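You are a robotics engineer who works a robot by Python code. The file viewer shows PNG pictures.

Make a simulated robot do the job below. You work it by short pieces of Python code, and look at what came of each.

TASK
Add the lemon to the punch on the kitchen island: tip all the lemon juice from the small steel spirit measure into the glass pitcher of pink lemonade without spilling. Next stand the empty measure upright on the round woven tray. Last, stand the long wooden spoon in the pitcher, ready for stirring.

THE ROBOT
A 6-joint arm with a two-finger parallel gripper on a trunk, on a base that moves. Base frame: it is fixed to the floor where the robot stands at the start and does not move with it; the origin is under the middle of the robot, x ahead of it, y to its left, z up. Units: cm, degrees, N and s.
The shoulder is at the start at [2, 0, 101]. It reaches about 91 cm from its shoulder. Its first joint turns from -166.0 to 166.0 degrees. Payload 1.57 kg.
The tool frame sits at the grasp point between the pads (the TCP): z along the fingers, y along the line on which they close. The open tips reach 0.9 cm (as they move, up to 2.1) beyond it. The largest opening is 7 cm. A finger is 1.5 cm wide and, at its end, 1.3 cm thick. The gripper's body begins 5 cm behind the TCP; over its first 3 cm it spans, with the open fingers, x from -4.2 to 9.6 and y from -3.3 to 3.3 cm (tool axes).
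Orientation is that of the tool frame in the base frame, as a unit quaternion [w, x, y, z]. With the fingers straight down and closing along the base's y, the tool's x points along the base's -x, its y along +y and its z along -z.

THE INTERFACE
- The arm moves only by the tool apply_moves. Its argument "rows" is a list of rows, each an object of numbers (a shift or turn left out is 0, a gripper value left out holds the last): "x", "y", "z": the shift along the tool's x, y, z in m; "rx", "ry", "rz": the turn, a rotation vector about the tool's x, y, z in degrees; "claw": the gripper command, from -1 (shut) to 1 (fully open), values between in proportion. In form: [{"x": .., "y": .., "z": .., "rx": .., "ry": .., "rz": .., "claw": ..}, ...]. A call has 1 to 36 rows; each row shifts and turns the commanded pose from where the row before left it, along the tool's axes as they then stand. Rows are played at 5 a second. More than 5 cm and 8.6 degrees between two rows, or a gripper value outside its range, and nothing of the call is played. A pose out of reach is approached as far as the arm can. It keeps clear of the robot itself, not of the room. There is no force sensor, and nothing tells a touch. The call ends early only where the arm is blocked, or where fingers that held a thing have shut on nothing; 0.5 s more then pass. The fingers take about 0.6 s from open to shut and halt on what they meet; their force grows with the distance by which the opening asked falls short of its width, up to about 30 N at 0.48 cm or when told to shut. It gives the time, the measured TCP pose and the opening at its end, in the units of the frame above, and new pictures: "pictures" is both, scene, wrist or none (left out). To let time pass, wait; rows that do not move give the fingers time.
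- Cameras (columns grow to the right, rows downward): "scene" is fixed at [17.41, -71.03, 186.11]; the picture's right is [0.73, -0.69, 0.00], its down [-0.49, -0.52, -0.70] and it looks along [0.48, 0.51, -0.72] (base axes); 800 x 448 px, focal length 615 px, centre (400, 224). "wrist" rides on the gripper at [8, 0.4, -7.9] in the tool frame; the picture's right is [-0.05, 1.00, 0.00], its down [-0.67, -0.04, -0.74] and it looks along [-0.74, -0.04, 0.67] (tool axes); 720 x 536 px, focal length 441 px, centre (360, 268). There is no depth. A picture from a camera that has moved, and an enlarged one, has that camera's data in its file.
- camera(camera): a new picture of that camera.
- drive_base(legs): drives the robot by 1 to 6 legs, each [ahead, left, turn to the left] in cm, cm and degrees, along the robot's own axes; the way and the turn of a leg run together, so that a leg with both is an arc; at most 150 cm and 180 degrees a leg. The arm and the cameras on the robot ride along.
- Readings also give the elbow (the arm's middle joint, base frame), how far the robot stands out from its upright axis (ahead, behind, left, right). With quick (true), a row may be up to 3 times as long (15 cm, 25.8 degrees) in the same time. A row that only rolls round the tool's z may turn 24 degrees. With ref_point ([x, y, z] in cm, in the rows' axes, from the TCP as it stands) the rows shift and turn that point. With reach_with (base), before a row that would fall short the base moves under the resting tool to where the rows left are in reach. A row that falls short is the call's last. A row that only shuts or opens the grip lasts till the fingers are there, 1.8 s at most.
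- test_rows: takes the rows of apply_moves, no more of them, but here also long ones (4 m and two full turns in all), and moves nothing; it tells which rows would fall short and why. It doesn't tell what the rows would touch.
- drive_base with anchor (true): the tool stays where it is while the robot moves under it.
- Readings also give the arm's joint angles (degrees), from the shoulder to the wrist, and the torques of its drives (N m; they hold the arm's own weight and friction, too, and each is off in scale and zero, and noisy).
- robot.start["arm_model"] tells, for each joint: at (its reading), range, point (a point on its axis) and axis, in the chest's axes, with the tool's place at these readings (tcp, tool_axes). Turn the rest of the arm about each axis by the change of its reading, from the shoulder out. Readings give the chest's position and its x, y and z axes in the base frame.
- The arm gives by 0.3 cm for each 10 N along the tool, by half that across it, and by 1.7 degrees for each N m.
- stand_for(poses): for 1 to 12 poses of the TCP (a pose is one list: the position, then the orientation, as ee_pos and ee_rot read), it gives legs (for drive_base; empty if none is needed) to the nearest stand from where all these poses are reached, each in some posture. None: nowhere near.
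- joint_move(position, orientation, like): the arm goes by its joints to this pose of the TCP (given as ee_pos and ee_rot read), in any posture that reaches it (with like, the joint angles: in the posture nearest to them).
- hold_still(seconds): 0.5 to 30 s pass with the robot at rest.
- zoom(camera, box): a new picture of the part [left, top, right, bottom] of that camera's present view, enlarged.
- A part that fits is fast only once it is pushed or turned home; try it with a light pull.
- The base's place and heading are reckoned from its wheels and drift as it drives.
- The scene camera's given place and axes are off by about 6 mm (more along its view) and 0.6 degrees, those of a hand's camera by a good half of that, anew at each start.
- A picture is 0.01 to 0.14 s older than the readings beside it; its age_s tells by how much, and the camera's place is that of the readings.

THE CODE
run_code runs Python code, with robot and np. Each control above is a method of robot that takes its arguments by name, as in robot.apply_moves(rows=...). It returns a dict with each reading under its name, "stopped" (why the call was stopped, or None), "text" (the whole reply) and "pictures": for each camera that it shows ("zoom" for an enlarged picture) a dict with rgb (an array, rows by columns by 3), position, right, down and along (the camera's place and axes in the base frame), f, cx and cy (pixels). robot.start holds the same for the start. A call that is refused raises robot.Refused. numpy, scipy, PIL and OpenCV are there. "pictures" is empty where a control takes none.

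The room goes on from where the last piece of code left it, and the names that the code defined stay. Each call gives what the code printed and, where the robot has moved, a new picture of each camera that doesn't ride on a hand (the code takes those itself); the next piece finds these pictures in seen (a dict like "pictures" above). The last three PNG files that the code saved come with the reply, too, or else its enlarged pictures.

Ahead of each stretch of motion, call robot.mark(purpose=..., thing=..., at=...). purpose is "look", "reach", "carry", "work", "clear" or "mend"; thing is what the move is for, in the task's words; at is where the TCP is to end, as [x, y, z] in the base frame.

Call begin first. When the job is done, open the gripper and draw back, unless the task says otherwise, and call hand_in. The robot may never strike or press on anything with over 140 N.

Request:
begin()

```text
The code runs in /workdir/runs/start0.
time_s: 0.0
ee_pos: [23.3, -32.68, 99.85]
ee_rot: [0.001, 0.0, 1.0, 0.0]
gripper_width: 6.98
joint angles: [56.9, 6.0, 0.0, 119.2, 0.0, 54.8, -56.9]
joint torques: [0.58, -11.91, -0.27, -8.01, -0.06, 0.03, 0.12]
elbow: [6.13, -6.21, 136.68]
robot x, y, heading: [-0.22, -0.06, 0.0]
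stands out: [32.6, 32.5, 29.8, 38.5]
chest position: [0.05, -0.08, 101.0]
chest axes: [[1.0, 0.0, -0.0005], [0.0, 1.0, 0.0004], [0.0005, -0.0004, 1.0]]
at 0 s; pictures: scene
```

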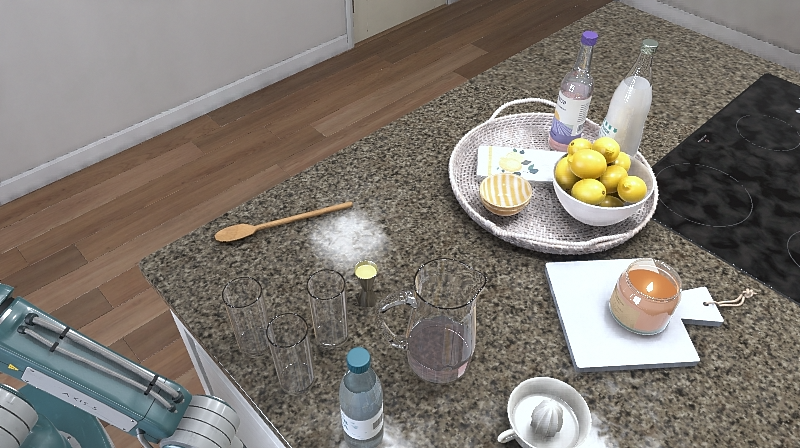

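```python
from PIL import Image
import json
print({k:v for k,v in robot.start.items() if k not in('pictures','text')})
s=robot.start['pictures']['scene']
print({k:v for k,v in s.items() if k!='rgb'})
def save(p,n): Image.fromarray(np.asarray(p['rgb']).astype('uint8')).save(n)
z1=robot.zoom(camera='scene',box=[300,230,520,400])['pictures']['zoom']; save(z1,'z1.png')
print({k:v for k,v in z1.items() if k!='rgb'}, z1['rgb'].shape)
z2=robot.zoom(camera='scene',box=[430,70,680,270])['pictures']['zoom']; save(z2,'z2.png')
w=robot.camera(camera='wrist')['pictures']['wrist']; save(w,'w.png')
print({k:v for k,v in w.items() if k!='rgb'})
```

```text
{'stopped': None, 'time_s': 0.0, 'ee_pos': [23.3, -32.68, 99.85], 'ee_rot': [0.001, 0.0, 1.0, 0.0], 'gripper_width': 6.98, 'joint angles': [56.9, 6.0, 0.0, 119.2, 0.0, 54.8, -56.9], 'joint torques': [0.58, -11.91, -0.27, -8.01, -0.06, 0.03, 0.12], 'elbow': [6.13, -6.21, 136.68], 'robot x, y, heading': [-0.22, -0.06, 0.0], 'stands out': [32.6, 32.5, 29.8, 38.5], 'chest position': [0.05, -0.08, 101.0], 'chest axes': [[1.0, 0.0, -0.0005], [0.0, 1.0, 0.0004], [0.0005, -0.0004, 1.0]], 'arm_model': {'at': [56.87, 5.99, 0.0, 119.19, -0.01, 54.82, -56.87], 'range': [[-164.0, 164.0], [-84.0, 118.0], [0.0, 0.0], [2.0, 147.0], [-164.0, 164.0], [-115.0, 115.0], [-172.0, 172.0]], 'point': [[1.95, 0.03, -16.64], [1.95, 0.04, 0.11], [2.56, -0.91, 10.92], [6.06, -6.28, 35.74], [12.37, -15.96, 32.26], [23.25, -32.62, 18.25], [23.25, -32.62, 11.25]], 'axis': [[0.0005, -0.0004, -1.0], [0.8375, 0.5465, 0.0003], [0.0, 0.0, 0.0], [0.8375, 0.5465, 0.0003], [0.447, -0.6847, -0.5757], [0.8374, 0.5465, 0.0002], [0.0005, -0.0004, -1.0]], 'slides': [False, False, False, False, False, False, False], 'tcp': [23.26, -32.63, -0.86], 'tool_axes': [[-1.0, 0.0, -0.0005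], [0.0, 1.0, -0.0004], [0.0005, -0.0004, -1.0]]}}
{'position': array([ 17.41, -71.03, 186.11]), 'right': array([ 0.7284, -0.6852,  0.    ]), 'down': array([-0.49  , -0.5208, -0.699 ]), 'along': array([ 0.479 ,  0.5092, -0.7151]), 'f': 615.4, 'cx': 400.0, 'cy': 224.0, 'age_s': 0.037}
{'position': array([ 17.41, -71.03, 186.11]), 'right': array([ 0.7284, -0.6852,  0.    ]), 'down': array([-0.49  , -0.5208, -0.699 ]), 'along': array([ 0.479 ,  0.5092, -0.7151]), 'f': 1621.9, 'cx': 373.6, 'cy': -15.8, 'age_s': 0.037} (448, 800, 3)
{'position': array([ 15.38, -32.18, 107.77]), 'right': array([5.460e-02, 9.985e-01, 4.000e-04]), 'down': array([ 0.6666, -0.0367,  0.7445]), 'along': array([ 0.7434, -0.0404, -0.6676]), 'f': 441.1, 'cx': 360.0, 'cy': 268.0, 'age_s': 0.045}
at 0 s; pictures: z1.png, z2.png, w.png
```

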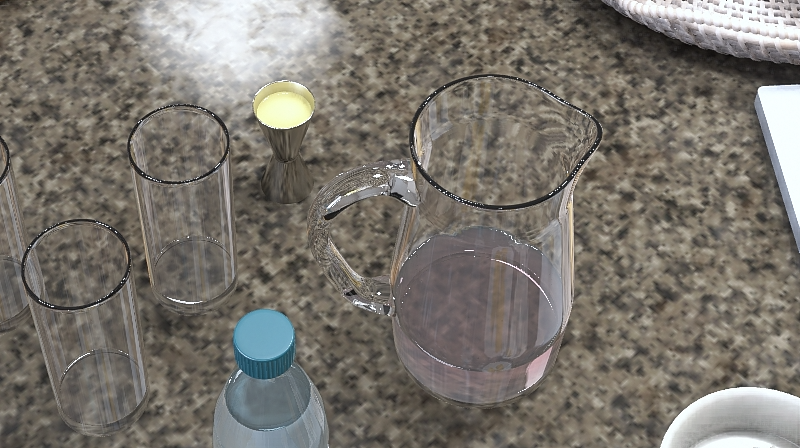

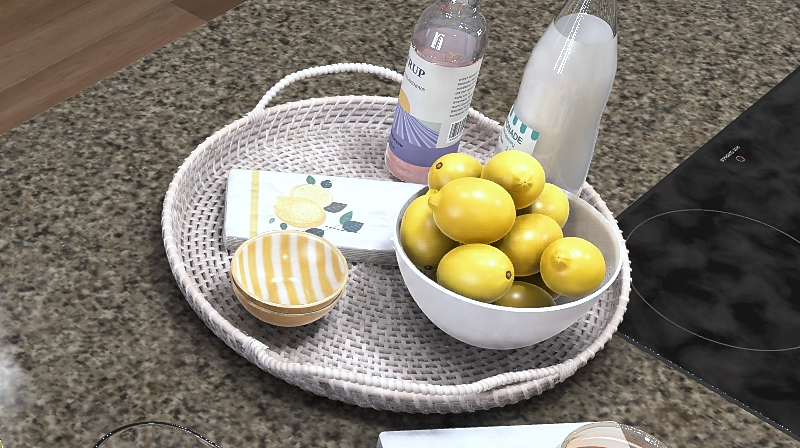

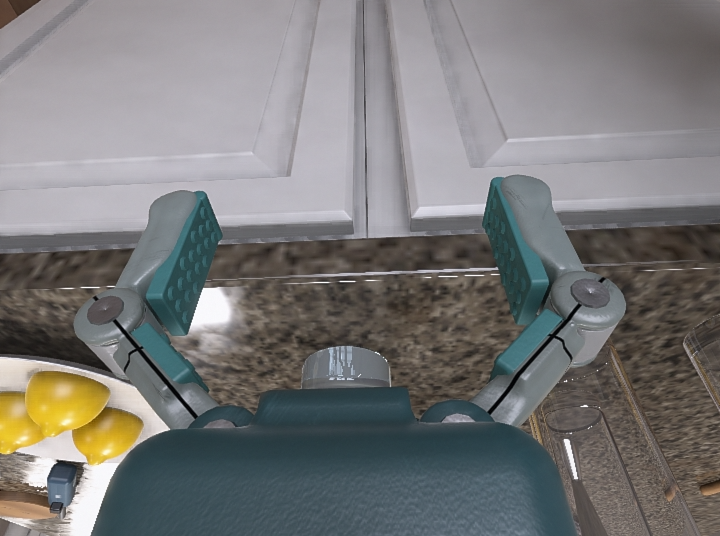

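```python
def ray(p,u,v):
    d=np.array(p['along'])+np.array(p['right'])*(u-p['cx'])/p['f']+np.array(p['down'])*(v-p['cy'])/p['f']
    return np.array(p['position'],float), d/np.linalg.norm(d)
def onz(p,u,v,z):
    o,d=ray(p,u,v); return o+d*(z-o[2])/d[2]
def proj(p,X):
    r=np.asarray(X,float)-np.array(p['position']); zz=r@np.array(p['along'])
    return np.stack([p['cx']+p['f']*(r@np.array(p['right']))/zz, p['cy']+p['f']*(r@np.array(p['down']))/zz],-1)
def tri(*rs):
    A=np.zeros((3,3));b=np.zeros(3)
    for o,d in rs:
        M=np.eye(3)-np.outer(d,d);A+=M;b+=M@o
    X=np.linalg.solve(A,b)
    return X,[float(np.linalg.norm(np.cross(X-o,d))) for o,d in rs]
np.set_printoptions(precision=2,suppress=True)
w0=w; s0=s
for z in (86,88,90,91,92,94):
    print(z,onz(s,140,262,z),onz(s,290,446,z),onz(w,30,290,z),onz(w,690,264,z))
z3=robot.zoom(camera='scene',box=[120,230,320,448])['pictures']['zoom']; save(z3,'z3.png')
z4=robot.zoom(camera='scene',box=[200,180,380,280])['pictures']['zoom']; save(z4,'z4.png')
z5=robot.zoom(camera='scene',box=[320,245,420,320])['pictures']['zoom']; save(z5,'z5.png')
```

```text
86 [36.03 30.17 86.  ] [ 35.22 -25.1   86.  ] [ 40.78 -59.42  86.  ] [40.51 -9.35 86.  ]
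88 [35.65 28.15 88.  ] [ 34.86 -26.01  88.  ] [ 38.44 -56.92  88.  ] [ 38.2  -11.45  88.  ]
90 [35.28 26.13 90.  ] [ 34.5  -26.93  90.  ] [ 36.11 -54.41  90.  ] [ 35.9  -13.54  90.  ]
91 [35.1  25.12 91.  ] [ 34.33 -27.39  91.  ] [ 34.94 -53.16  91.  ] [ 34.74 -14.59  91.  ]
92 [34.91 24.11 92.  ] [ 34.15 -27.85  92.  ] [ 33.78 -51.91  92.  ] [ 33.59 -15.64  92.  ]
94 [34.54 22.08 94.  ] [ 33.79 -28.77  94.  ] [ 31.44 -49.41  94.  ] [ 31.28 -17.74  94.  ]
at 0 s; pictures: z3.png, z4.png, z5.png
```

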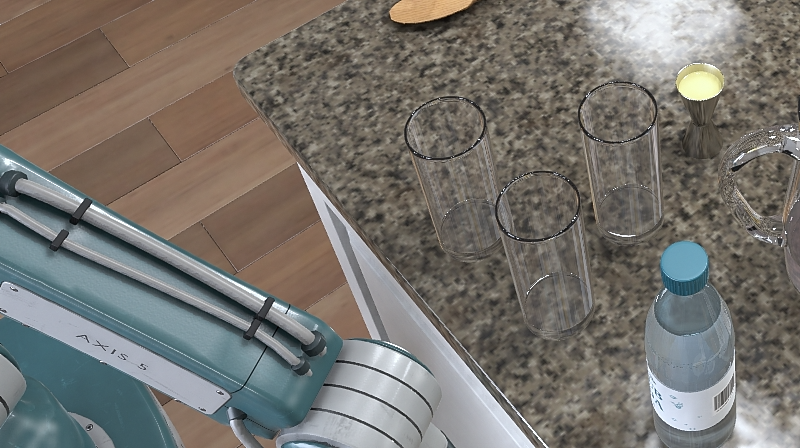

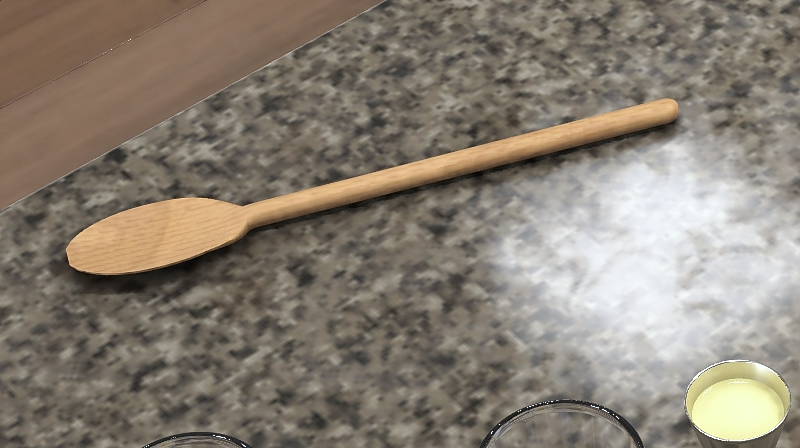

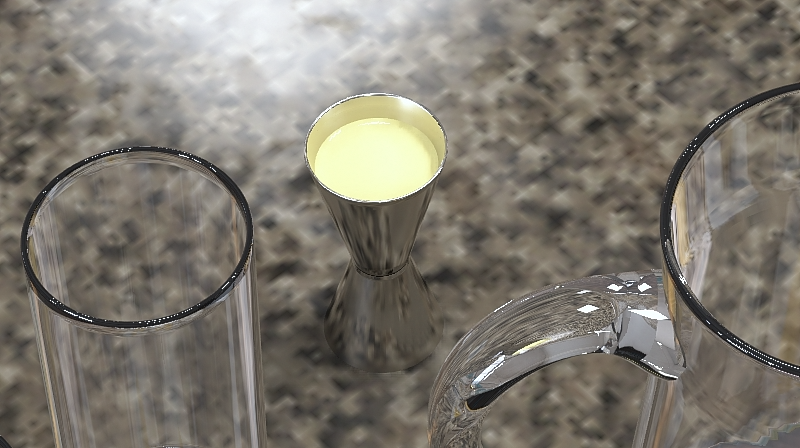

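```python
from scipy.optimize import least_squares
ZC=91.5
def circ(p,pts,z):
    P=np.array([onz(p,u,v,z)[:2] for u,v in pts])
    f=lambda q:np.linalg.norm(P-q[:2],axis=1)-q[2]
    r=least_squares(f,[*P.mean(0),2]); return r.x, np.abs(r.fun).max()
print('measure base',circ(z5,[(326,325),(343,358),(385,373),(425,360),(443,325)],ZC))
rim=[(305,150),(325,109),(376,93),(428,109),(447,147),(428,184),(376,203),(325,187)]
for z in (98,99,100,101,102,103): print(z,circ(z5,rim,z))
for z in (94,95,96,97): print('waist',z,circ(z5,[(353,262),(365,274),(381,277),(398,273),(410,260)],z))
print('pitcher base',circ(z1,[(400,360),(425,392),(475,407),(525,392),(556,355)],ZC))
prim=[(411,140),(425,100),(460,78),(495,74),(420,175),(455,200),(500,208),(545,198)]
for z in (106,108,110,112,114,116): print(z,circ(z1,prim,z),onz(z1,603,130,z))
print('glass1 base',circ(z1,[(151,285),(165,307),(195,315),(225,303),(238,278)],ZC))
for z in (103,105,106,107): print(z,circ(z1,[(128,147),(178,103),(230,141),(180,184)],z),circ(z1,[(22,268),(78,219),(132,262),(77,311)],z),circ(z3,[(404,130),(447,96),(487,125),(444,160)],z))
print('spoon',onz(z4,67,255,ZC+1),onz(z4,250,215,ZC+1),onz(z4,678,109,ZC+1))
for z in (110,112,114,116):print('cap',z,onz(z1,264,332,z))
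```

```text
measure base (array([ 62.36, -14.15,   1.88]), np.float64(0.0422861742798466))
98 (array([ 63.64, -12.6 ,   2.24]), np.float64(0.0435571832147259))
99 (array([ 63.12, -13.26,   2.21]), np.float64(0.04306283321180171))
100 (array([ 62.6 , -13.93,   2.18]), np.float64(0.04256848317677919))
101 (array([ 62.07, -14.59,   2.16]), np.float64(0.04207413316498121))
102 (array([ 61.55, -15.25,   2.13]), np.float64(0.04157978313947863))
103 (array([ 61.02, -15.92,   2.11]), np.float64(0.04108543314493707))
waist 94 (array([ 62.97, -13.41,   0.96]), np.float64(0.008735768668648669))
waist 95 (array([ 62.47, -14.04,   0.95]), np.float64(0.00864092805600214))
waist 96 (array([ 61.98, -14.66,   0.94]), np.float64(0.008546087449839312))
waist 97 (array([ 61.48, -15.29,   0.93]), np.float64(0.008451246840393778))
pitcher base (array([ 63.22, -32.28,   5.54]), np.float64(0.11101323114215411))
106 (array([ 67.28, -29.19,   5.43]), np.float64(0.13878762719876736)) [ 72.81 -33.39 106.  ]
108 (array([ 66.04, -30.24,   5.3 ]), np.float64(0.1353227007636164)) [ 71.43 -34.33 108.  ]
110 (array([ 64.79, -31.28,   5.16]), np.float64(0.13185777434838641)) [ 70.04 -35.27 110.  ]
112 (array([ 63.55, -32.32,   5.03]), np.float64(0.12839284799127082)) [ 68.66 -36.21 112.  ]
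114 (array([ 62.3 , -33.37,   4.89]), np.float64(0.1249279215182666)) [ 67.28 -37.15 114.  ]
116 (array([ 61.06, -34.41,   4.76]), np.float64(0.12146299509134462)) [ 65.89 -38.09 116.  ]
glass1 base (array([ 52.25, -15.89,   3.02]), np.float64(0.01566521527780873))
103 (array([ 53.89, -13.68,   3.36]), np.float64(0.0383066477456695)) (array([ 43.4 , -16.87,   3.37]), np.float64(0.023770514798249653)) (array([42.39, -5.21,  3.39]), np.float64(0.011469112573234685))
105 (array([ 53.01, -15.06,   3.28]), np.float64(0.0373848176444147)) (array([ 42.78, -18.17,   3.29]), np.float64(0.023198489387636467)) (array([41.79, -6.79,  3.31]), np.float64(0.011193114225647616))
106 (array([ 52.57, -15.75,   3.24]), np.float64(0.036923902607602255)) (array([ 42.46, -18.82,   3.25]), np.float64(0.02291247666173657)) (array([41.49, -7.59,  3.27]), np.float64(0.011055115030500495))
107 (array([ 52.13, -16.44,   3.2 ]), np.float64(0.03646298759215183)) (array([ 42.15, -19.47,   3.21]), np.float64(0.022626463972228006)) (array([41.19, -8.38,  3.23]), np.float64(0.01091711582409749))
spoon [49.45 19.28 92.5 ] [57.18 15.59 92.5 ] [76.7   7.21 92.5 ]
cap 110 [ 45.98 -31.98 110.  ]
cap 112 [ 45.23 -33.   112.  ]
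cap 114 [ 44.48 -34.03 114.  ]
cap 116 [ 43.73 -35.06 116.  ]
at 0 s; pictures: none, as the robot has not moved
```

```python
trim=[(165,210),(190,160),(250,115),(330,98),(180,265),(240,335),(330,378),(420,390),(560,365),(615,305),(627,250)]
for z in (94,95,96,97,98): print(z,circ(z2,trim,z))
for n,(u,v) in dict(near=(375,330),near2=(370,300),far=(320,150),left=(205,240)).items(): print(n,onz(z2,u,v,92.5))
for z in (96,97,98,99): print('small bowl',z,circ(z2,[(231,268),(290,229),(348,268),(290,308)],z))
for z in (100,102,104): print('big bowl',z,circ(z2,[(394,235),(430,285),(510,313),(590,298),(625,250)],z))
print('napkin',[onz(z2,u,v,94.5) for u,v in [(229,169),(224,237),(420,184),(395,252)]])
print('syrup',onz(z2,420,165,92.5))
print('counter left edge',onz(s,145,257,ZC),onz(s,400,120,ZC),onz(s,617,1,ZC))
print('board',[onz(s,u,v,93) for u,v in [(546,263),(578,367),(699,362),(655,258)]])
z6=robot.zoom(camera='scene',box=[470,170,610,265])['pictures']['zoom']; save(z6,'z6.png')
z7=robot.zoom(camera='scene',box=[440,90,590,190])['pictures']['zoom']; save(z7,'z7.png')
z8=robot.zoom(camera='wrist',box=[500,300,720,536])['pictures']['zoom']; save(z8,'z8.png')
```

```text
94 (array([115.78, -16.91,  22.82]), np.float64(0.3986175550750062))
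95 (array([114.71, -17.5 ,  22.57]), np.float64(0.3942899304686307))
96 (array([113.64, -18.09,  22.32]), np.float64(0.3899623042661382))
97 (array([112.57, -18.68,  22.08]), np.float64(0.38563467944101504))
98 (array([111.5 , -19.26,  21.83]), np.float64(0.3813070540299712))
near [104.02 -24.1   92.5 ]
near2 [107.01 -21.2   92.5 ]
far [122.15  -2.66  92.5 ]
left [101.81  -4.1   92.5 ]
small bowl 96 (array([101.64, -14.89,   5.67]), np.float64(0.01712182283634789))
small bowl 97 (array([100.71, -15.51,   5.61]), np.float64(0.01693181261741472))
small bowl 98 (array([ 99.77, -16.13,   5.55]), np.float64(0.01674180237500522))
small bowl 99 (array([ 98.84, -16.76,   5.49]), np.float64(0.016551792155897083))
big bowl 100 (array([116.36, -28.42,  10.74]), np.float64(0.3459437578165332))
big bowl 102 (array([114.06, -29.41,  10.49]), np.float64(0.33790883161336893))
big bowl 104 (array([111.76, -30.4 ,  10.24]), np.float64(0.3298739044576955))
napkin [array([110.31,   0.42,  94.5 ]), array([101.74,  -6.53,  94.5 ]), array([123.01, -14.99,  94.5 ]), array([112.44, -19.7 ,  94.5 ])]
syrup [128.  -11.8  92.5]
counter left edge [36.38 25.17 91.5 ] [106.45  23.62  91.5 ] [204.54  22.45  91.5 ]
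board [array([ 93.52, -32.58,  93.  ]), array([ 78.51, -50.87,  93.  ]), array([ 94.63, -64.68,  93.  ]), array([110.52, -46.76,  93.  ])]
at 0 s; pictures: z6.png, z7.png, z8.png
```

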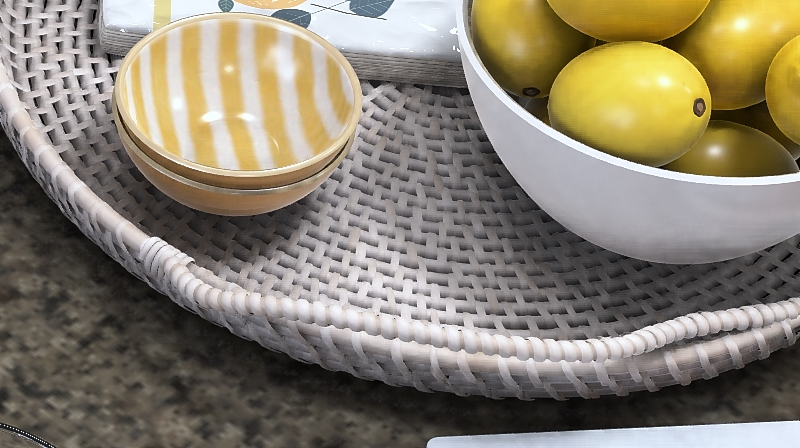

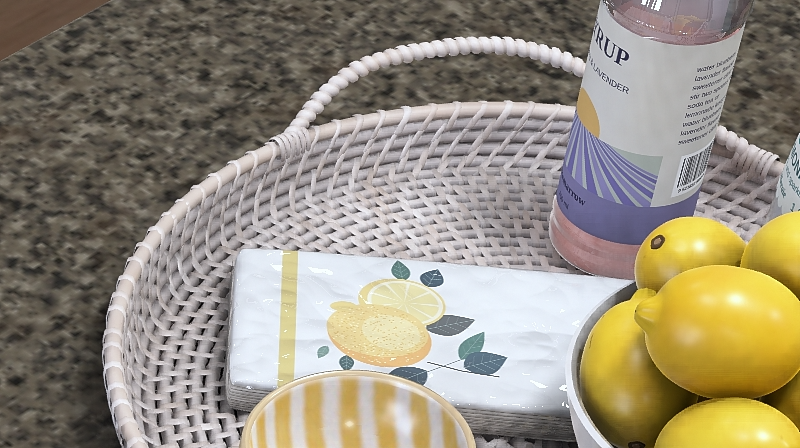

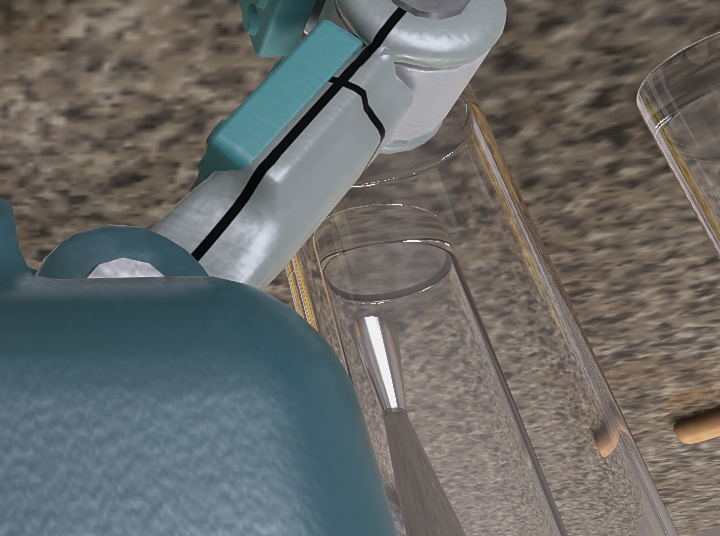

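```python
def onx(p,u,v,x):
    o,d=ray(p,u,v); return o+d*(x-o[0])/d[0]
print('waist tri',tri(ray(z8,395,410),ray(z5,381,255)))
print('spoon end tri',tri(ray(z8,677,430),ray(z4,676,109)))
for x in (36,37,38,39): print('cab edge',x,onx(z3,300,167,x),onx(z3,372,338,x))
print('wall',onz(s,0,206,0),onz(s,350,50,0),onz(s,447,5,0))
# tray handles by symmetry
for zc in (95,96,97):
    c=circ(z2,trim,zc)[0]
    o,d=ray(z2,345,66); o2=o.copy(); o2[:2]=2*c[:2]-o[:2]; d2=d*np.array([-1,-1,1])
    print(zc,c,'apex',tri((o2,d2),ray(z2,385,384)))
    print('  ends',onz(z2,257,114,zc),onz(z2,505,128,zc),onz(z2,255,350,zc),onz(z2,535,375,zc))
z9=robot.zoom(camera='scene',box=[0,260,300,448])['pictures']['zoom']; save(z9,'z9.png')
z10=robot.zoom(camera='wrist',box=[0,140,720,400])['pictures']['zoom']; save(z10,'z10.png')
z11=robot.zoom(camera='scene',box=[540,170,680,265])['pictures']['zoom']; save(z11,'z11.png')
```

```text
waist tri (array([ 62.75, -13.51,  94.33]), [0.12555725962846953, 0.1255572596284919])
spoon end tri (array([77.2 ,  7.56, 91.67]), [0.35080082504250626, 0.3508008250425061])
cab edge 36 [36.   21.32 77.14] [36.   23.55 38.07]
cab edge 37 [37.   26.28 71.27] [37.   28.63 30.1 ]
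cab edge 38 [38.   31.25 65.41] [38.   33.72 22.14]
cab edge 39 [39.   36.22 59.55] [39.   38.81 14.18]
wall [ 22.74 188.8    0.  ] [218.23 185.09   0.  ] [300.36 185.26   0.  ]
95 [114.71 -17.5   22.57] apex (array([ 96.86, -33.86,  97.06]), [3.281098186829519, 3.2810981868295075])
  ends [119.34   4.39  95.  ] [137.13 -15.86  95.  ] [ 91.56 -19.38  95.  ] [107.62 -38.82  95.  ]
96 [113.64 -18.09  22.32] apex (array([ 95.99, -34.27,  98.04]), [3.2450856952623988, 3.245085695262381])
  ends [118.22   3.56  96.  ] [135.81 -16.46  96.  ] [ 90.75 -19.95  96.  ] [106.63 -39.17  96.  ]
97 [112.57 -18.68  22.08] apex (array([ 95.12, -34.68,  99.02]), [3.2090732026169224, 3.20907320261692])
  ends [117.1    2.73  97.  ] [134.5  -17.07  97.  ] [ 89.93 -20.52  97.  ] [105.64 -39.53  97.  ]
at 0 s; pictures: z9.png, z10.png, z11.png
```

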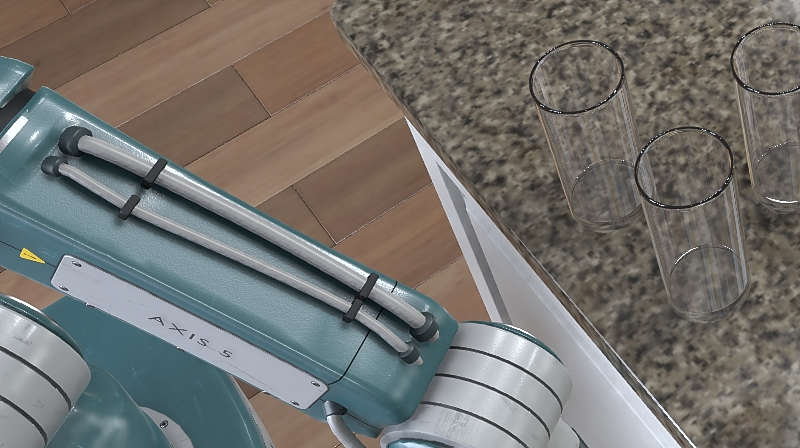

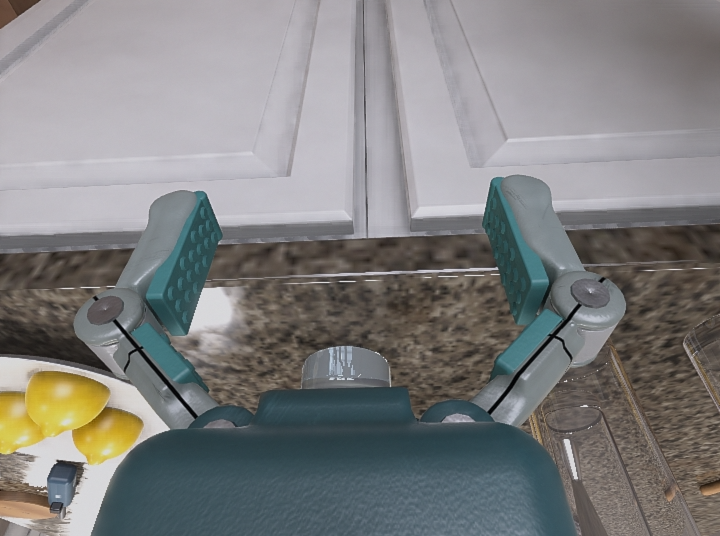

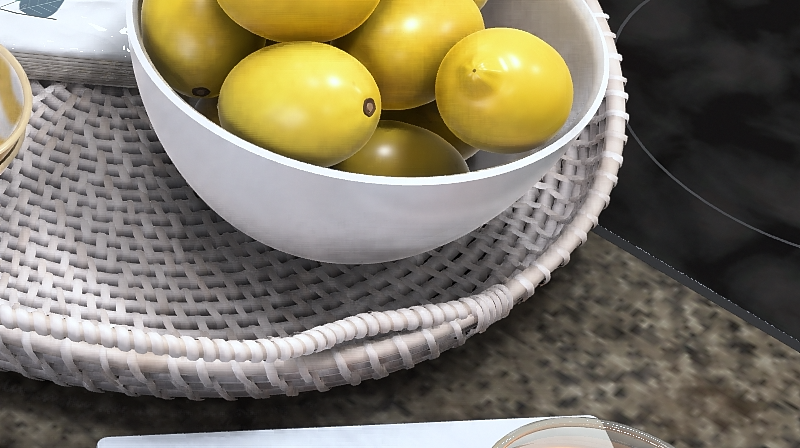

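```python
from scipy.spatial.transform import Rotation as Rot, Slerp, RotationSpline
from scipy.interpolate import CubicSpline, PchipInterpolator
AM=robot.start['arm_model']; Q0=np.array(AM['at']); RNG=np.array(AM['range'])
PT=np.array(AM['point']); AX=np.array(AM['axis']); IDX=[0,1,3,4,5,6]
state=dict(robot.start)
def chest(st=None):
    st=st or state
    return np.array(st['chest position'],float), np.array(st['chest axes'],float).T
def fk(q,ch=None,full=False):
    c,C=ch or chest()
    R=np.eye(3);t=np.zeros(3);pts=[]
    for i in range(7):
        pts.append(c+C@(R@PT[i]+t))
        if i==2: continue
        Ri=Rot.from_rotvec(AX[i]/np.linalg.norm(AX[i])*np.radians(q[i]-Q0[i])).as_matrix()
        t=t+R@(PT[i]-Ri@PT[i]); R=R@Ri
    p=c+C@(R@np.array(AM['tcp'])+t); Rt=C@R@np.array(AM['tool_axes']).T
    return (p,Rt,np.array(pts)) if full else (p,Rt)
def ik(p,R,q0,ch=None):
    def f(x):
        q=np.zeros(7);q[IDX]=x;pp,RR=fk(q,ch)
        return np.r_[pp-p,20*Rot.from_matrix(RR.T@R).as_rotvec()]
    r=least_squares(f,np.array(q0,float)[IDX],method='lm'); q=np.zeros(7);q[IDX]=r.x
    return q,float(np.linalg.norm(r.fun))
def ori(psi,a,roll=0):
    psi,a=np.radians([psi,a])
    z=np.array([np.cos(a)*np.cos(psi),np.cos(a)*np.sin(psi),-np.sin(a)])
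    x=np.array([np.sin(a)*np.cos(psi),np.sin(a)*np.sin(psi),np.cos(a)])
    return np.stack([x,np.cross(z,x),z],1)@Rot.from_euler('z',roll,degrees=True).as_matrix()
def quat(R): x,y,z,w_=Rot.from_matrix(R).as_quat(); return [w_,x,y,z]
def pose(st=None):
    st=st or state; w_,x,y,z=st['ee_rot']; return np.array(st['ee_pos'],float),Rot.from_quat([x,y,z,w_]).as_matrix()
def bear(b): return np.array([np.cos(np.radians(b)),np.sin(np.radians(b)),0])
def tilt(b,t): return Rot.from_rotvec(np.cross([0,0,1],bear(b))*np.radians(t)).as_matrix()
def trace(path,q=None,ch=None,every=1):
    q=np.array(state['joint angles']) if q is None else q; out=[]
    for i,(p,R) in enumerate(path):
        q,e=ik(p,R,q,ch); out.append(q)
        bad=[j for j in IDX if not RNG[j,0]<=q[j]<=RNG[j,1]]
        if every and (i%every==0 or i==len(path)-1 or bad or e>.05): print(i,np.round(p,1),np.round(q[IDX]),'wrist',np.round(p-19.1*R[:,2]),'' if e<.05 else f'ERR {e:.2f}',bad or '')
    return np.array(out)
def lin(a,b,n):
    sl=Slerp([0,1],Rot.from_matrix([a[1],b[1]]))
    return [(a[0]+(b[0]-a[0])*t,sl(t).as_matrix()) for t in np.linspace(0,1,n+1)[1:]]
M=np.array([62.6,-13.8,94.7]); PC=np.array([63.6,-32.1,112.0])
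for psi in (-65,):
    Rg=ori(psi,38)
    qs=trace(lin(pose(),(M+[0,0,22],Rg),10)+[(M,Rg)],every=2); qg=qs[-1]
    for pb in (psi-90,psi+90):
        print('pour',pb)
        path=[]
        for t in range(0,111,10):
            T=tilt(pb,t); lip=PC-1.5*bear(pb)+[0,0,max(1.2+8.9*np.cos(np.radians(t)),3.5)]
            path.append((lip-T@(np.array([0,0,5.2])+2.17*bear(pb)),T@Rg))
        trace(path,qg)
```

```text
0 [ 27.2 -30.8 101.5] [ 48.   5. 118.  -7.  55. -55.] wrist [ 28. -29. 121.]  
2 [ 35.1 -27.  104.9] [ 31.   6. 113. -21.  58. -53.] wrist [ 37. -21. 123.]  
4 [ 43.  -23.2 108.3] [ 18.  10. 105. -33.  63. -58.] wrist [ 44. -14. 125.]  
6 [ 50.8 -19.5 111.6] [  9.  15.  95. -43.  65. -69.] wrist [ 49.  -7. 126.]  
8 [ 58.7 -15.7 115. ] [  2.  21.  84. -51.  64. -85.] wrist [ 54.  -2. 128.]  
10 [ 62.6 -13.8  94.7] [  0.  37.  94. -72.  49. -64.] wrist [ 56.  -0. 106.]  
pour -155
0 [ 66.9 -30.5 116.9] [  16.   37.   57.  -46.   56. -115.] wrist [ 61. -17. 129.]  
1 [ 67.7 -30.2 117.2] [  17.   35.   60.  -43.   49. -108.] wrist [ 60. -17. 129.]  
2 [ 68.4 -29.9 117.4] [  18.   34.   64.  -42.   41. -101.] wrist [ 58. -18. 128.]  
3 [ 69.  -29.6 117.5] [ 18.  32.  68. -42.  33. -92.] wrist [ 57. -18. 128.]  
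4 [ 69.5 -29.4 117.4] [ 19.  31.  72. -46.  24. -81.] wrist [ 56. -19. 126.]  
5 [ 69.8 -29.2 117.2] [ 20.  30.  76. -58.  15. -61.] wrist [ 55. -19. 125.]  
6 [ 70.  -29.1 116.9] [ 21.  29.  80. -95.  10. -16.] wrist [ 54. -20. 123.]  
7 [ 70.1 -29.1 116.5] [  21.   29.   84. -145.   13.   41.] wrist [ 54. -20. 121.]  
8 [ 69.9 -29.1 116.7] [  22.   29.   86. -163.   20.   67.] wrist [ 53. -20. 119.]  
9 [ 69.7 -29.3 117.7] [  22.   29.   88. -169.   28.   81.] wrist [ 53. -21. 118.]  [4]
10 [ 69.3 -29.5 118.5] [  22.   30.   89. -171.   36.   90.] wrist [ 52. -21. 116.]  [4]
11 [ 68.7 -29.7 119.3] [  22.   31.   90. -171.   43.   98.] wrist [ 52. -21. 115.]  [4]
pour 25
0 [ 60.3 -33.7 116.9] [  21.   27.   74.  -48.   48. -113.] wrist [ 54. -20. 129.]  
1 [ 59.5 -34.  117.2] [  20.   28.   72.  -51.   55. -119.] wrist [ 55. -20. 129.]  
2 [ 58.8 -34.3 117.4] [  19.   30.   69.  -55.   61. -124.] wrist [ 56. -19. 128.]  
3 [ 58.2 -34.6 117.5] [  18.   32.   68.  -59.   66. -130.] wrist [ 57. -19. 128.]  
4 [ 57.7 -34.8 117.4] [  18.   33.   67.  -64.   71. -135.] wrist [ 58. -18. 126.]  
5 [ 57.4 -35.  117.2] [  17.   35.   67.  -69.   75. -140.] wrist [ 59. -18. 125.]  
6 [ 57.2 -35.1 116.9] [  16.   37.   67.  -74.   79. -144.] wrist [ 60. -17. 123.]  
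7 [ 57.1 -35.1 116.5] [  16.   39.   67.  -80.   82. -149.] wrist [ 61. -17. 121.]  
8 [ 57.3 -35.1 116.7] [  15.   41.   67.  -85.   85. -155.] wrist [ 61. -17. 119.]  
9 [ 57.5 -34.9 117.7] [  15.   42.   67.  -91.   88. -161.] wrist [ 62. -16. 118.]  
10 [ 57.9 -34.7 118.5] [  15.   43.   67.  -97.   90. -168.] wrist [ 62. -16. 116.]  
11 [ 58.5 -34.5 119.3] [  15.   43.   68. -103.   91. -174.] wrist [ 62. -16. 115.]  [6]
at 0 s; pictures: none, as the robot has not moved
```

```python
ZC=91.2
OBS={'glass1':(52.5,-15.8,3.3,106.3),'glass2':(42.5,-18.8,3.3,106.3),'glass3':(41.5,-7.6,3.3,106.3),'bottle':(44.5,-34,3.6,115),
     'pitcher':(63.5,-32.2,6.2,112.3),'phandle':(56.5,-27,2.5,110),'spout':(67.5,-35.5,1.5,112.5)}
def hand_pts(op):
    P=[]
    for x in np.linspace(-4.2,9.8,8):
        for y in (-3.3,0,3.3):
            for z in (-5,-8,-11): P.append([x,y,z,0])
    for sgn in(-1,1):
        for z in (1.3,0,-1.5): P.append([0,sgn*(op/2+.65),z,.9])
        P.append([0,sgn*(op/2+1.3),-2.5,1.1])
    P+= [[0,0,-13,4.2],[0,0,-16,4.5],[0,0,-19.1,5.5]]
    return np.array(P)
def clear(path,qs,op,obs=None,ch=None,extra=None):
    obs=obs or OBS; H=hand_pts(op); 
    if extra is not None: H=np.vstack([H,extra])
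    res={}
    for i,((p,R),q) in enumerate(zip(path,qs)):
        _,_,J=fk(q,ch,True)
        W=np.c_[p+H[:,:3]@R.T,H[:,3]]
        W=np.vstack([W]+[np.r_[J[4]+(J[5]-J[4])*t,5] for t in np.linspace(0,1,9)]+[np.r_[J[1]+(J[3]-J[1])*t,6] for t in np.linspace(0,1,9)])
        for n,(x,y,r,top) in obs.items():
            dr=np.hypot(W[:,0]-x,W[:,1]-y)-r; dz=W[:,2]-top
            d=np.where((dr>0)&(dz>0),np.hypot(dr,dz),np.maximum(dr,dz))-W[:,3]
            if n not in res or d.min()<res[n][0]: res[n]=(round(float(d.min()),1),i,int(d.argmin()))
        d=np.maximum(np.maximum(34-W[:,0],W[:,1]-25.5),W[:,2]-ZC)-W[:,3]
        if 'counter' not in res or d.min()<res['counter'][0]: res['counter']=(round(float(d.min()),1),i,int(d.argmin()))
    return res
def resample(P,Rs,v,wv,ramp=3):
    # dense poses -> rows of at most v cm / wv deg, with soft start and stop
    Rr=Rot.from_matrix(Rs)
    c=np.maximum(np.linalg.norm(np.diff(P,axis=0),axis=1)/v,np.degrees((Rr[:-1].inv()*Rr[1:]).magnitude())/wv)+1e-9
    S=np.r_[0,np.cumsum(c)]; n=1
    while True:
        wts=np.minimum(1,np.minimum(np.arange(1,n+1),np.arange(n,0,-1))/ramp)
        if wts.sum()>=S[-1]: break
        n+=1
    ss=np.clip(np.cumsum(wts)/wts.sum()*S[-1],0,S[-1]); sl=Slerp(S,Rr)
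    return [(np.array([np.interp(x,S,P[:,k]) for k in range(3)]),sl(x).as_matrix()) for x in ss]
def smooth(keys,v=4,wv=7.5,ramp=3):
    P=np.array([k[0] for k in keys],float); Rr=Rot.from_matrix([k[1] for k in keys])
    c=np.maximum(np.linalg.norm(np.diff(P,axis=0),axis=1)/v,np.degrees((Rr[:-1].inv()*Rr[1:]).magnitude())/wv)+1e-6
    T=np.r_[0,np.cumsum(c)]; t=np.linspace(0,T[-1],400)
    Qq=Rr.as_quat()
    for i in range(1,len(Qq)):
        if Qq[i]@Qq[i-1]<0: Qq[i]*=-1
    return resample(PchipInterpolator(T,P)(t),Rot.from_quat(PchipInterpolator(T,Qq)(t)).as_matrix(),v,wv,ramp)
def rows_of(path,start=None,claw=None):
    p,R=start or pose(); rows=[]
    for i,(p2,R2) in enumerate(path):
        d=R.T@(p2-p)/100; r=Rot.from_matrix(R.T@R2).as_rotvec(degrees=True)
        row=dict(zip(('x','y','z','rx','ry','rz'),map(float,np.r_[d,r])))
        if claw and i in claw: row['claw']=float(claw[i])
        rows.append(row); p,R=p2,R2
    return rows
def upd(r):
    state.update({k:v for k,v in r.items() if k!='pictures'})
    print({k:r.get(k) for k in ('stopped','time_s','ee_pos','gripper_width','joint angles','joint torques')}); return r
def go(path,claw=None,pictures='both'):
    r=upd(robot.apply_moves(rows=rows_of(path,claw=claw),pictures=pictures))
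    p,R=pose(); print('err',p-path[-1][0],Rot.from_matrix(R@path[-1][1].T).as_rotvec(degrees=True)); return r
cl=lambda op: op/3.5-1
PSI=-62; Rg=ori(PSI,38)
pre=M-13*Rg[:,2]
p0,R0=pose(); sl=Slerp([0,1],Rot.from_matrix([R0,Rg]))
keys=[(p0,R0),(np.array([26,-25,112]),sl(.2).as_matrix()),(np.array([39,-8,117]),sl(.6).as_matrix()),(np.array([52.5,-1.5,110]),sl(.92).as_matrix()),(pre,Rg)]
path1=smooth(keys,4.2,8)
qs=trace(path1,every=3); print(len(path1),clear(path1,qs,6))
pp=lin((pre,Rg),(M,Rg),6); q2=trace(pp,qs[-1],every=0); print(clear(pp,q2,5))
print(robot.test_rows(rows=rows_of(path1+pp))['text'])
for pb in (0,10,20):
    path=[]
    for t in range(0,121,20):
        T=tilt(pb,t); lip=PC-1.5*bear(pb)+[0,0,max(1.2+8.9*np.cos(np.radians(t)),3.5)]
        path.append((lip-T@(np.array([0,0,5.2])+2.17*bear(pb)),T@Rg))
    print(pb);trace(path,q2[-1])
```

```text
0 [ 23.4 -32.1 101.1] [ 56.   4. 119.  -1.  56. -57.] wrist [ 24. -32. 120.]  
3 [ 25.1 -27.  110.2] [ 45.  -7. 117.  -9.  67. -58.] wrist [ 26. -24. 129.]  
6 [ 29.5 -18.9 114.7] [ 23. -13. 116. -21.  74. -54.] wrist [ 31. -12. 133.]  
9 [ 35.8 -10.8 116.7] [  2.  -8. 111. -31.  79. -53.] wrist [ 36.  -1. 133.]  
12 [ 43.   -5.2 116.1] [-10.   1. 106. -41.  78. -59.] wrist [ 41.   7. 131.]  
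15 [ 50.7  -1.7 111.4] [-15.  12. 103. -52.  70. -67.] wrist [ 46.  12. 124.]  
18 [ 57.2  -4.1 103.7] [-11.  23. 102. -63.  57. -68.] wrist [ 50.   9. 116.]  
19 [ 57.8  -4.8 102.7] [-10.  24. 102. -65.  56. -68.] wrist [ 51.   9. 114.]  
20 {'glass1': (4.6, 19, 76), 'glass2': (9.4, 8, 72), 'glass3': (4.7, 15, 76), 'bottle': (11.6, 3, 0), 'pitcher': (19.1, 19, 69), 'phandle': (16.3, 19, 76), 'spout': (28.2, 19, 69), 'counter': (9.6, 0, 73)}
{'glass1': (1.7, 4, 79), 'glass2': (11.9, 3, 79), 'glass3': (4.4, 5, 88), 'bottle': (19.3, 5, 76), 'pitcher': (9.1, 5, 69), 'phandle': (8.1, 5, 76), 'spout': (18.0, 5, 69), 'counter': (1.8, 5, 72)}
every row is in reach
0
0 [ 59.9 -32.1 116.9] [  20.   24.   78.  -48.   45. -113.] wrist [ 53. -19. 129.]  
1 [ 58.3 -32.1 117.4] [  19.   29.   67.  -43.   64. -133.] wrist [ 56. -19. 131.]  
2 [ 57.1 -32.1 117.4] [  18.   36.   56.  -45.   83. -149.] wrist [ 59. -19. 131.]  
3 [ 56.5 -32.1 116.9] [  17.   45.   43.  -51.   99. -165.] wrist [ 63. -19. 129.]  
4 [ 56.6 -32.1 116.7] [  16.   58.   25.  -63.  113. -186.] wrist [ 67. -19. 126.]  [6]
5 [ 57.4 -32.1 118.5] [  15.   66.   12.  -80.  118. -211.] wrist [ 70. -19. 123.] ERR 1.36 [5, 6]
6 [ 58.7 -32.1 120. ] [  14.   69.   12.  -95.  117. -230.] wrist [ 72. -19. 120.] ERR 2.25 [5, 6]
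10
0 [ 60.  -32.7 116.9] [  21.   25.   77.  -47.   45. -114.] wrist [ 53. -19. 129.]  
1 [ 58.4 -33.  117.4] [  19.   29.   69.  -47.   62. -131.] wrist [ 56. -19. 130.]  
2 [ 57.2 -33.2 117.4] [  18.   34.   61.  -51.   77. -146.] wrist [ 59. -18. 129.]  
3 [ 56.6 -33.3 116.9] [  17.   41.   54.  -59.   89. -159.] wrist [ 62. -18. 127.]  
4 [ 56.7 -33.3 116.7] [  15.   47.   48.  -68.   99. -174.] wrist [ 65. -17. 123.]  [6]
5 [ 57.5 -33.2 118.5] [  15.   54.   40.  -81.  106. -193.] wrist [ 67. -17. 121.]  [6]
6 [ 58.8 -33.  120. ] [  14.   58.   37.  -94.  107. -211.] wrist [ 69. -17. 118.]  [6]
20
0 [ 60.2 -33.4 116.9] [  21.   26.   76.  -47.   45. -115.] wrist [ 53. -20. 129.]  
1 [ 58.6 -33.9 117.4] [  20.   29.   70.  -51.   60. -129.] wrist [ 55. -19. 129.]  
2 [ 57.5 -34.3 117.4] [  18.   33.   66.  -58.   72. -141.] wrist [ 58. -18. 128.]  
3 [ 56.9 -34.5 116.9] [  17.   38.   63.  -67.   81. -152.] wrist [ 60. -17. 125.]  
4 [ 57.  -34.5 116.7] [  15.   42.   62.  -78.   89. -163.] wrist [ 62. -17. 121.]  
5 [ 57.7 -34.2 118.5] [  15.   45.   60.  -89.   94. -178.] wrist [ 64. -16. 119.]  [6]
6 [ 59.  -33.8 120. ] [  14.   47.   60. -101.   96. -192.] wrist [ 64. -16. 116.]  [6]
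at 0 s; pictures: scene
```

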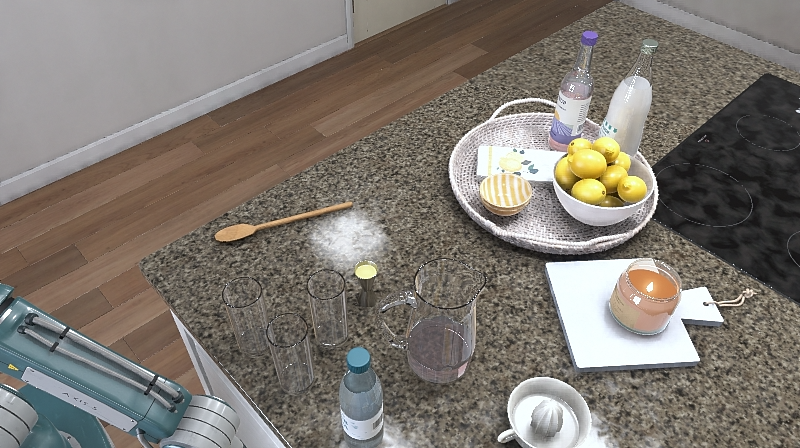

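```python
PSI=-70; Rg=ori(PSI,38)
pre=M-13*Rg[:,2]
sl=Slerp([0,1],Rot.from_matrix([R0,Rg]))
keys=[(p0,R0),(np.array([26,-25,112]),sl(.2).as_matrix()),(np.array([39,-8,118]),sl(.6).as_matrix()),(np.array([53.5,-1.0,111]),sl(.92).as_matrix()),(pre,Rg)]
path1=smooth(keys,4.2,8)
qs=trace(path1,every=0); print(len(path1),clear(path1,qs,6))
pp=lin((pre,Rg),(M,Rg),6); q2=trace(pp,qs[-1],every=0); print(clear(pp,q2,5))
for pb in (22,26,30):
    path=[]
    for t in range(0,121,20):
        T=tilt(pb,t); lip=PC-1.5*bear(pb)+[0,0,max(1.2+8.9*np.cos(np.radians(t)),3.5)]
        path.append((lip-T@(np.array([0,0,5.2])+2.17*bear(pb)),T@Rg))
    print(pb);trace(path,q2[-1])
```

```text
19 {'glass1': (5.9, 18, 76), 'glass2': (10.0, 7, 72), 'glass3': (6.2, 13, 76), 'bottle': (11.6, 3, 0), 'pitcher': (19.7, 18, 69), 'phandle': (17.2, 18, 76), 'spout': (28.7, 18, 69), 'counter': (9.6, 0, 73)}
{'glass1': (2.0, 5, 79), 'glass2': (12.4, 5, 79), 'glass3': (5.6, 5, 88), 'bottle': (19.4, 5, 76), 'pitcher': (9.5, 5, 69), 'phandle': (8.3, 5, 69), 'spout': (18.5, 5, 69), 'counter': (1.8, 5, 72)}
22
0 [ 60.2 -33.5 116.9] [  20.   28.   72.  -49.   53. -108.] wrist [ 55. -19. 129.]  
1 [ 58.7 -34.1 117.4] [  18.   32.   67.  -56.   66. -121.] wrist [ 57. -18. 128.]  
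2 [ 57.6 -34.5 117.4] [  17.   35.   64.  -64.   76. -132.] wrist [ 59. -18. 126.]  
3 [ 57.  -34.8 116.9] [  16.   39.   64.  -75.   83. -143.] wrist [ 61. -17. 122.]  
4 [ 57.1 -34.7 116.7] [  15.   42.   65.  -85.   89. -154.] wrist [ 62. -16. 118.]  
5 [ 57.8 -34.4 118.5] [  15.   44.   65.  -97.   93. -167.] wrist [ 63. -16. 116.]  
6 [ 59.  -33.9 120. ] [  15.   45.   68. -109.   94. -181.] wrist [ 63. -16. 114.]  [6]
26
0 [ 60.3 -33.7 116.9] [  20.   29.   71.  -49.   53. -109.] wrist [ 55. -20. 129.]  
1 [ 58.8 -34.4 117.4] [  19.   32.   67.  -57.   65. -120.] wrist [ 57. -19. 128.]  
2 [ 57.8 -35.  117.4] [  17.   35.   66.  -67.   74. -130.] wrist [ 59. -18. 125.]  
3 [ 57.2 -35.2 116.9] [  16.   38.   67.  -78.   81. -139.] wrist [ 61. -17. 121.]  
4 [ 57.3 -35.2 116.7] [  15.   41.   69.  -90.   87. -149.] wrist [ 61. -17. 117.]  
5 [ 58.  -34.8 118.5] [  15.   43.   70. -102.   90. -161.] wrist [ 62. -16. 115.]  
6 [ 59.2 -34.3 120. ] [  16.   43.   73. -114.   92. -174.] wrist [ 61. -17. 113.]  [6]
30
0 [ 60.4 -33.9 116.9] [  20.   29.   71.  -49.   53. -109.] wrist [ 55. -20. 129.]  
1 [ 59.  -34.8 117.4] [  19.   32.   68.  -59.   64. -118.] wrist [ 57. -19. 128.]  
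2 [ 58.  -35.4 117.4] [  17.   35.   68.  -70.   72. -127.] wrist [ 59. -18. 125.]  
3 [ 57.5 -35.6 116.9] [  16.   38.   69.  -82.   79. -135.] wrist [ 60. -17. 121.]  
4 [ 57.5 -35.6 116.7] [  16.   40.   72.  -94.   84. -143.] wrist [ 61. -17. 116.]  
5 [ 58.2 -35.2 118.5] [  16.   41.   74. -107.   88. -155.] wrist [ 60. -17. 114.]  
6 [ 59.3 -34.6 120. ] [  17.   42.   77. -119.   89. -167.] wrist [ 60. -17. 112.]
at 0 s; pictures: none, as the robot has not moved
```

```python
robot.mark(purpose='reach',thing='small steel spirit measure',at=list(map(float,M)))
r=go(path1,claw={8:cl(5.5)})
w1=r['pictures']['wrist']; s1=r['pictures']['scene']; P1=pose(); save(w1,'w1.png')
zs1=robot.zoom(camera='scene',box=[280,190,430,320])['pictures']['zoom']; save(zs1,'zs1.png')
print(proj(w1,M),proj(w1,PC))
```

```text
{'stopped': None, 'time_s': 4.8, 'ee_pos': [59.15, -4.18, 102.88], 'gripper_width': 5.48, 'joint angles': [-10.7, 28.5, 0.0, 94.2, -59.6, 64.0, -67.8], 'joint torques': [0.63, -19.27, -0.42, -8.56, -0.94, 0.38, 0.01]}
err [ 0.05 -0.01  0.18] [ 0.18  0.31 -0.11]
[360.27  47.06] [  843.9  -3128.85]
at 5 s; pictures: scene, w1.png, zs1.png
```

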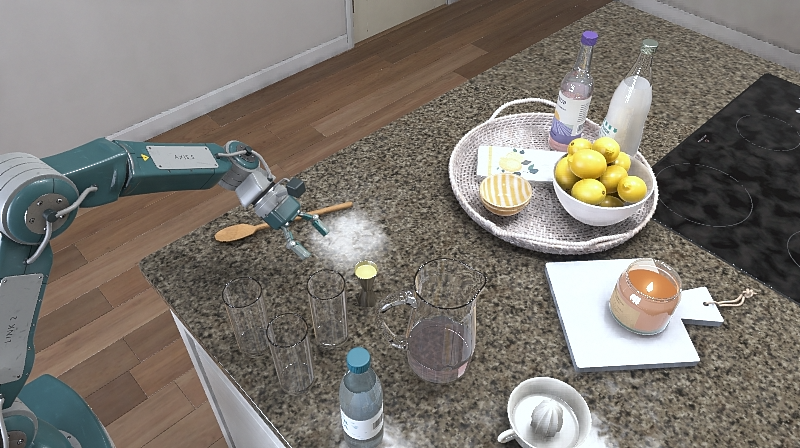

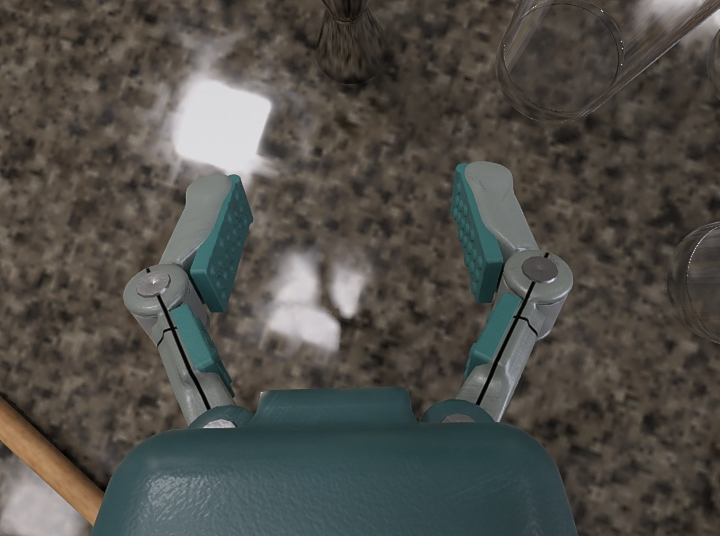

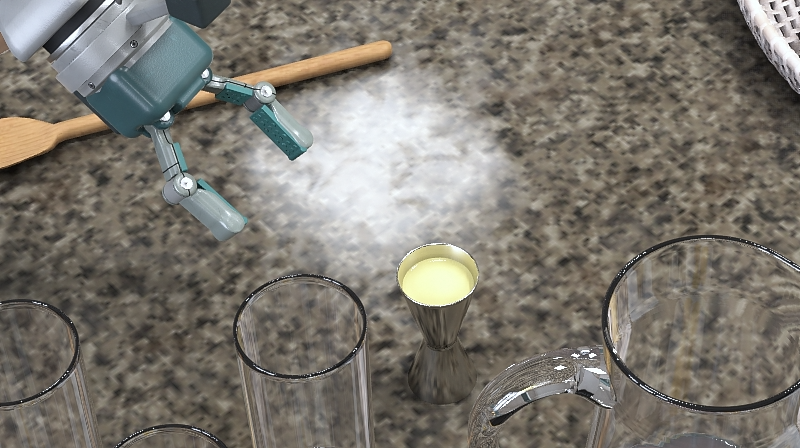

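```python
def enh(p,n,g=0.6):
    a=(np.asarray(p['rgb'])/255.)**g*255; Image.fromarray(a.astype('uint8')).save(n)
zw1=robot.zoom(camera='wrist',box=[280,0,420,104])['pictures']['zoom']; enh(zw1,'zw1.png')
zw2=robot.zoom(camera='wrist',box=[470,0,670,149])['pictures']['zoom']; enh(zw2,'zw2.png')
zs2=robot.zoom(camera='scene',box=[220,160,350,270])['pictures']['zoom']; save(zs2,'zs2.png')
```

```text
at 5 s; pictures: zw1.png, zw2.png, zs2.png
```

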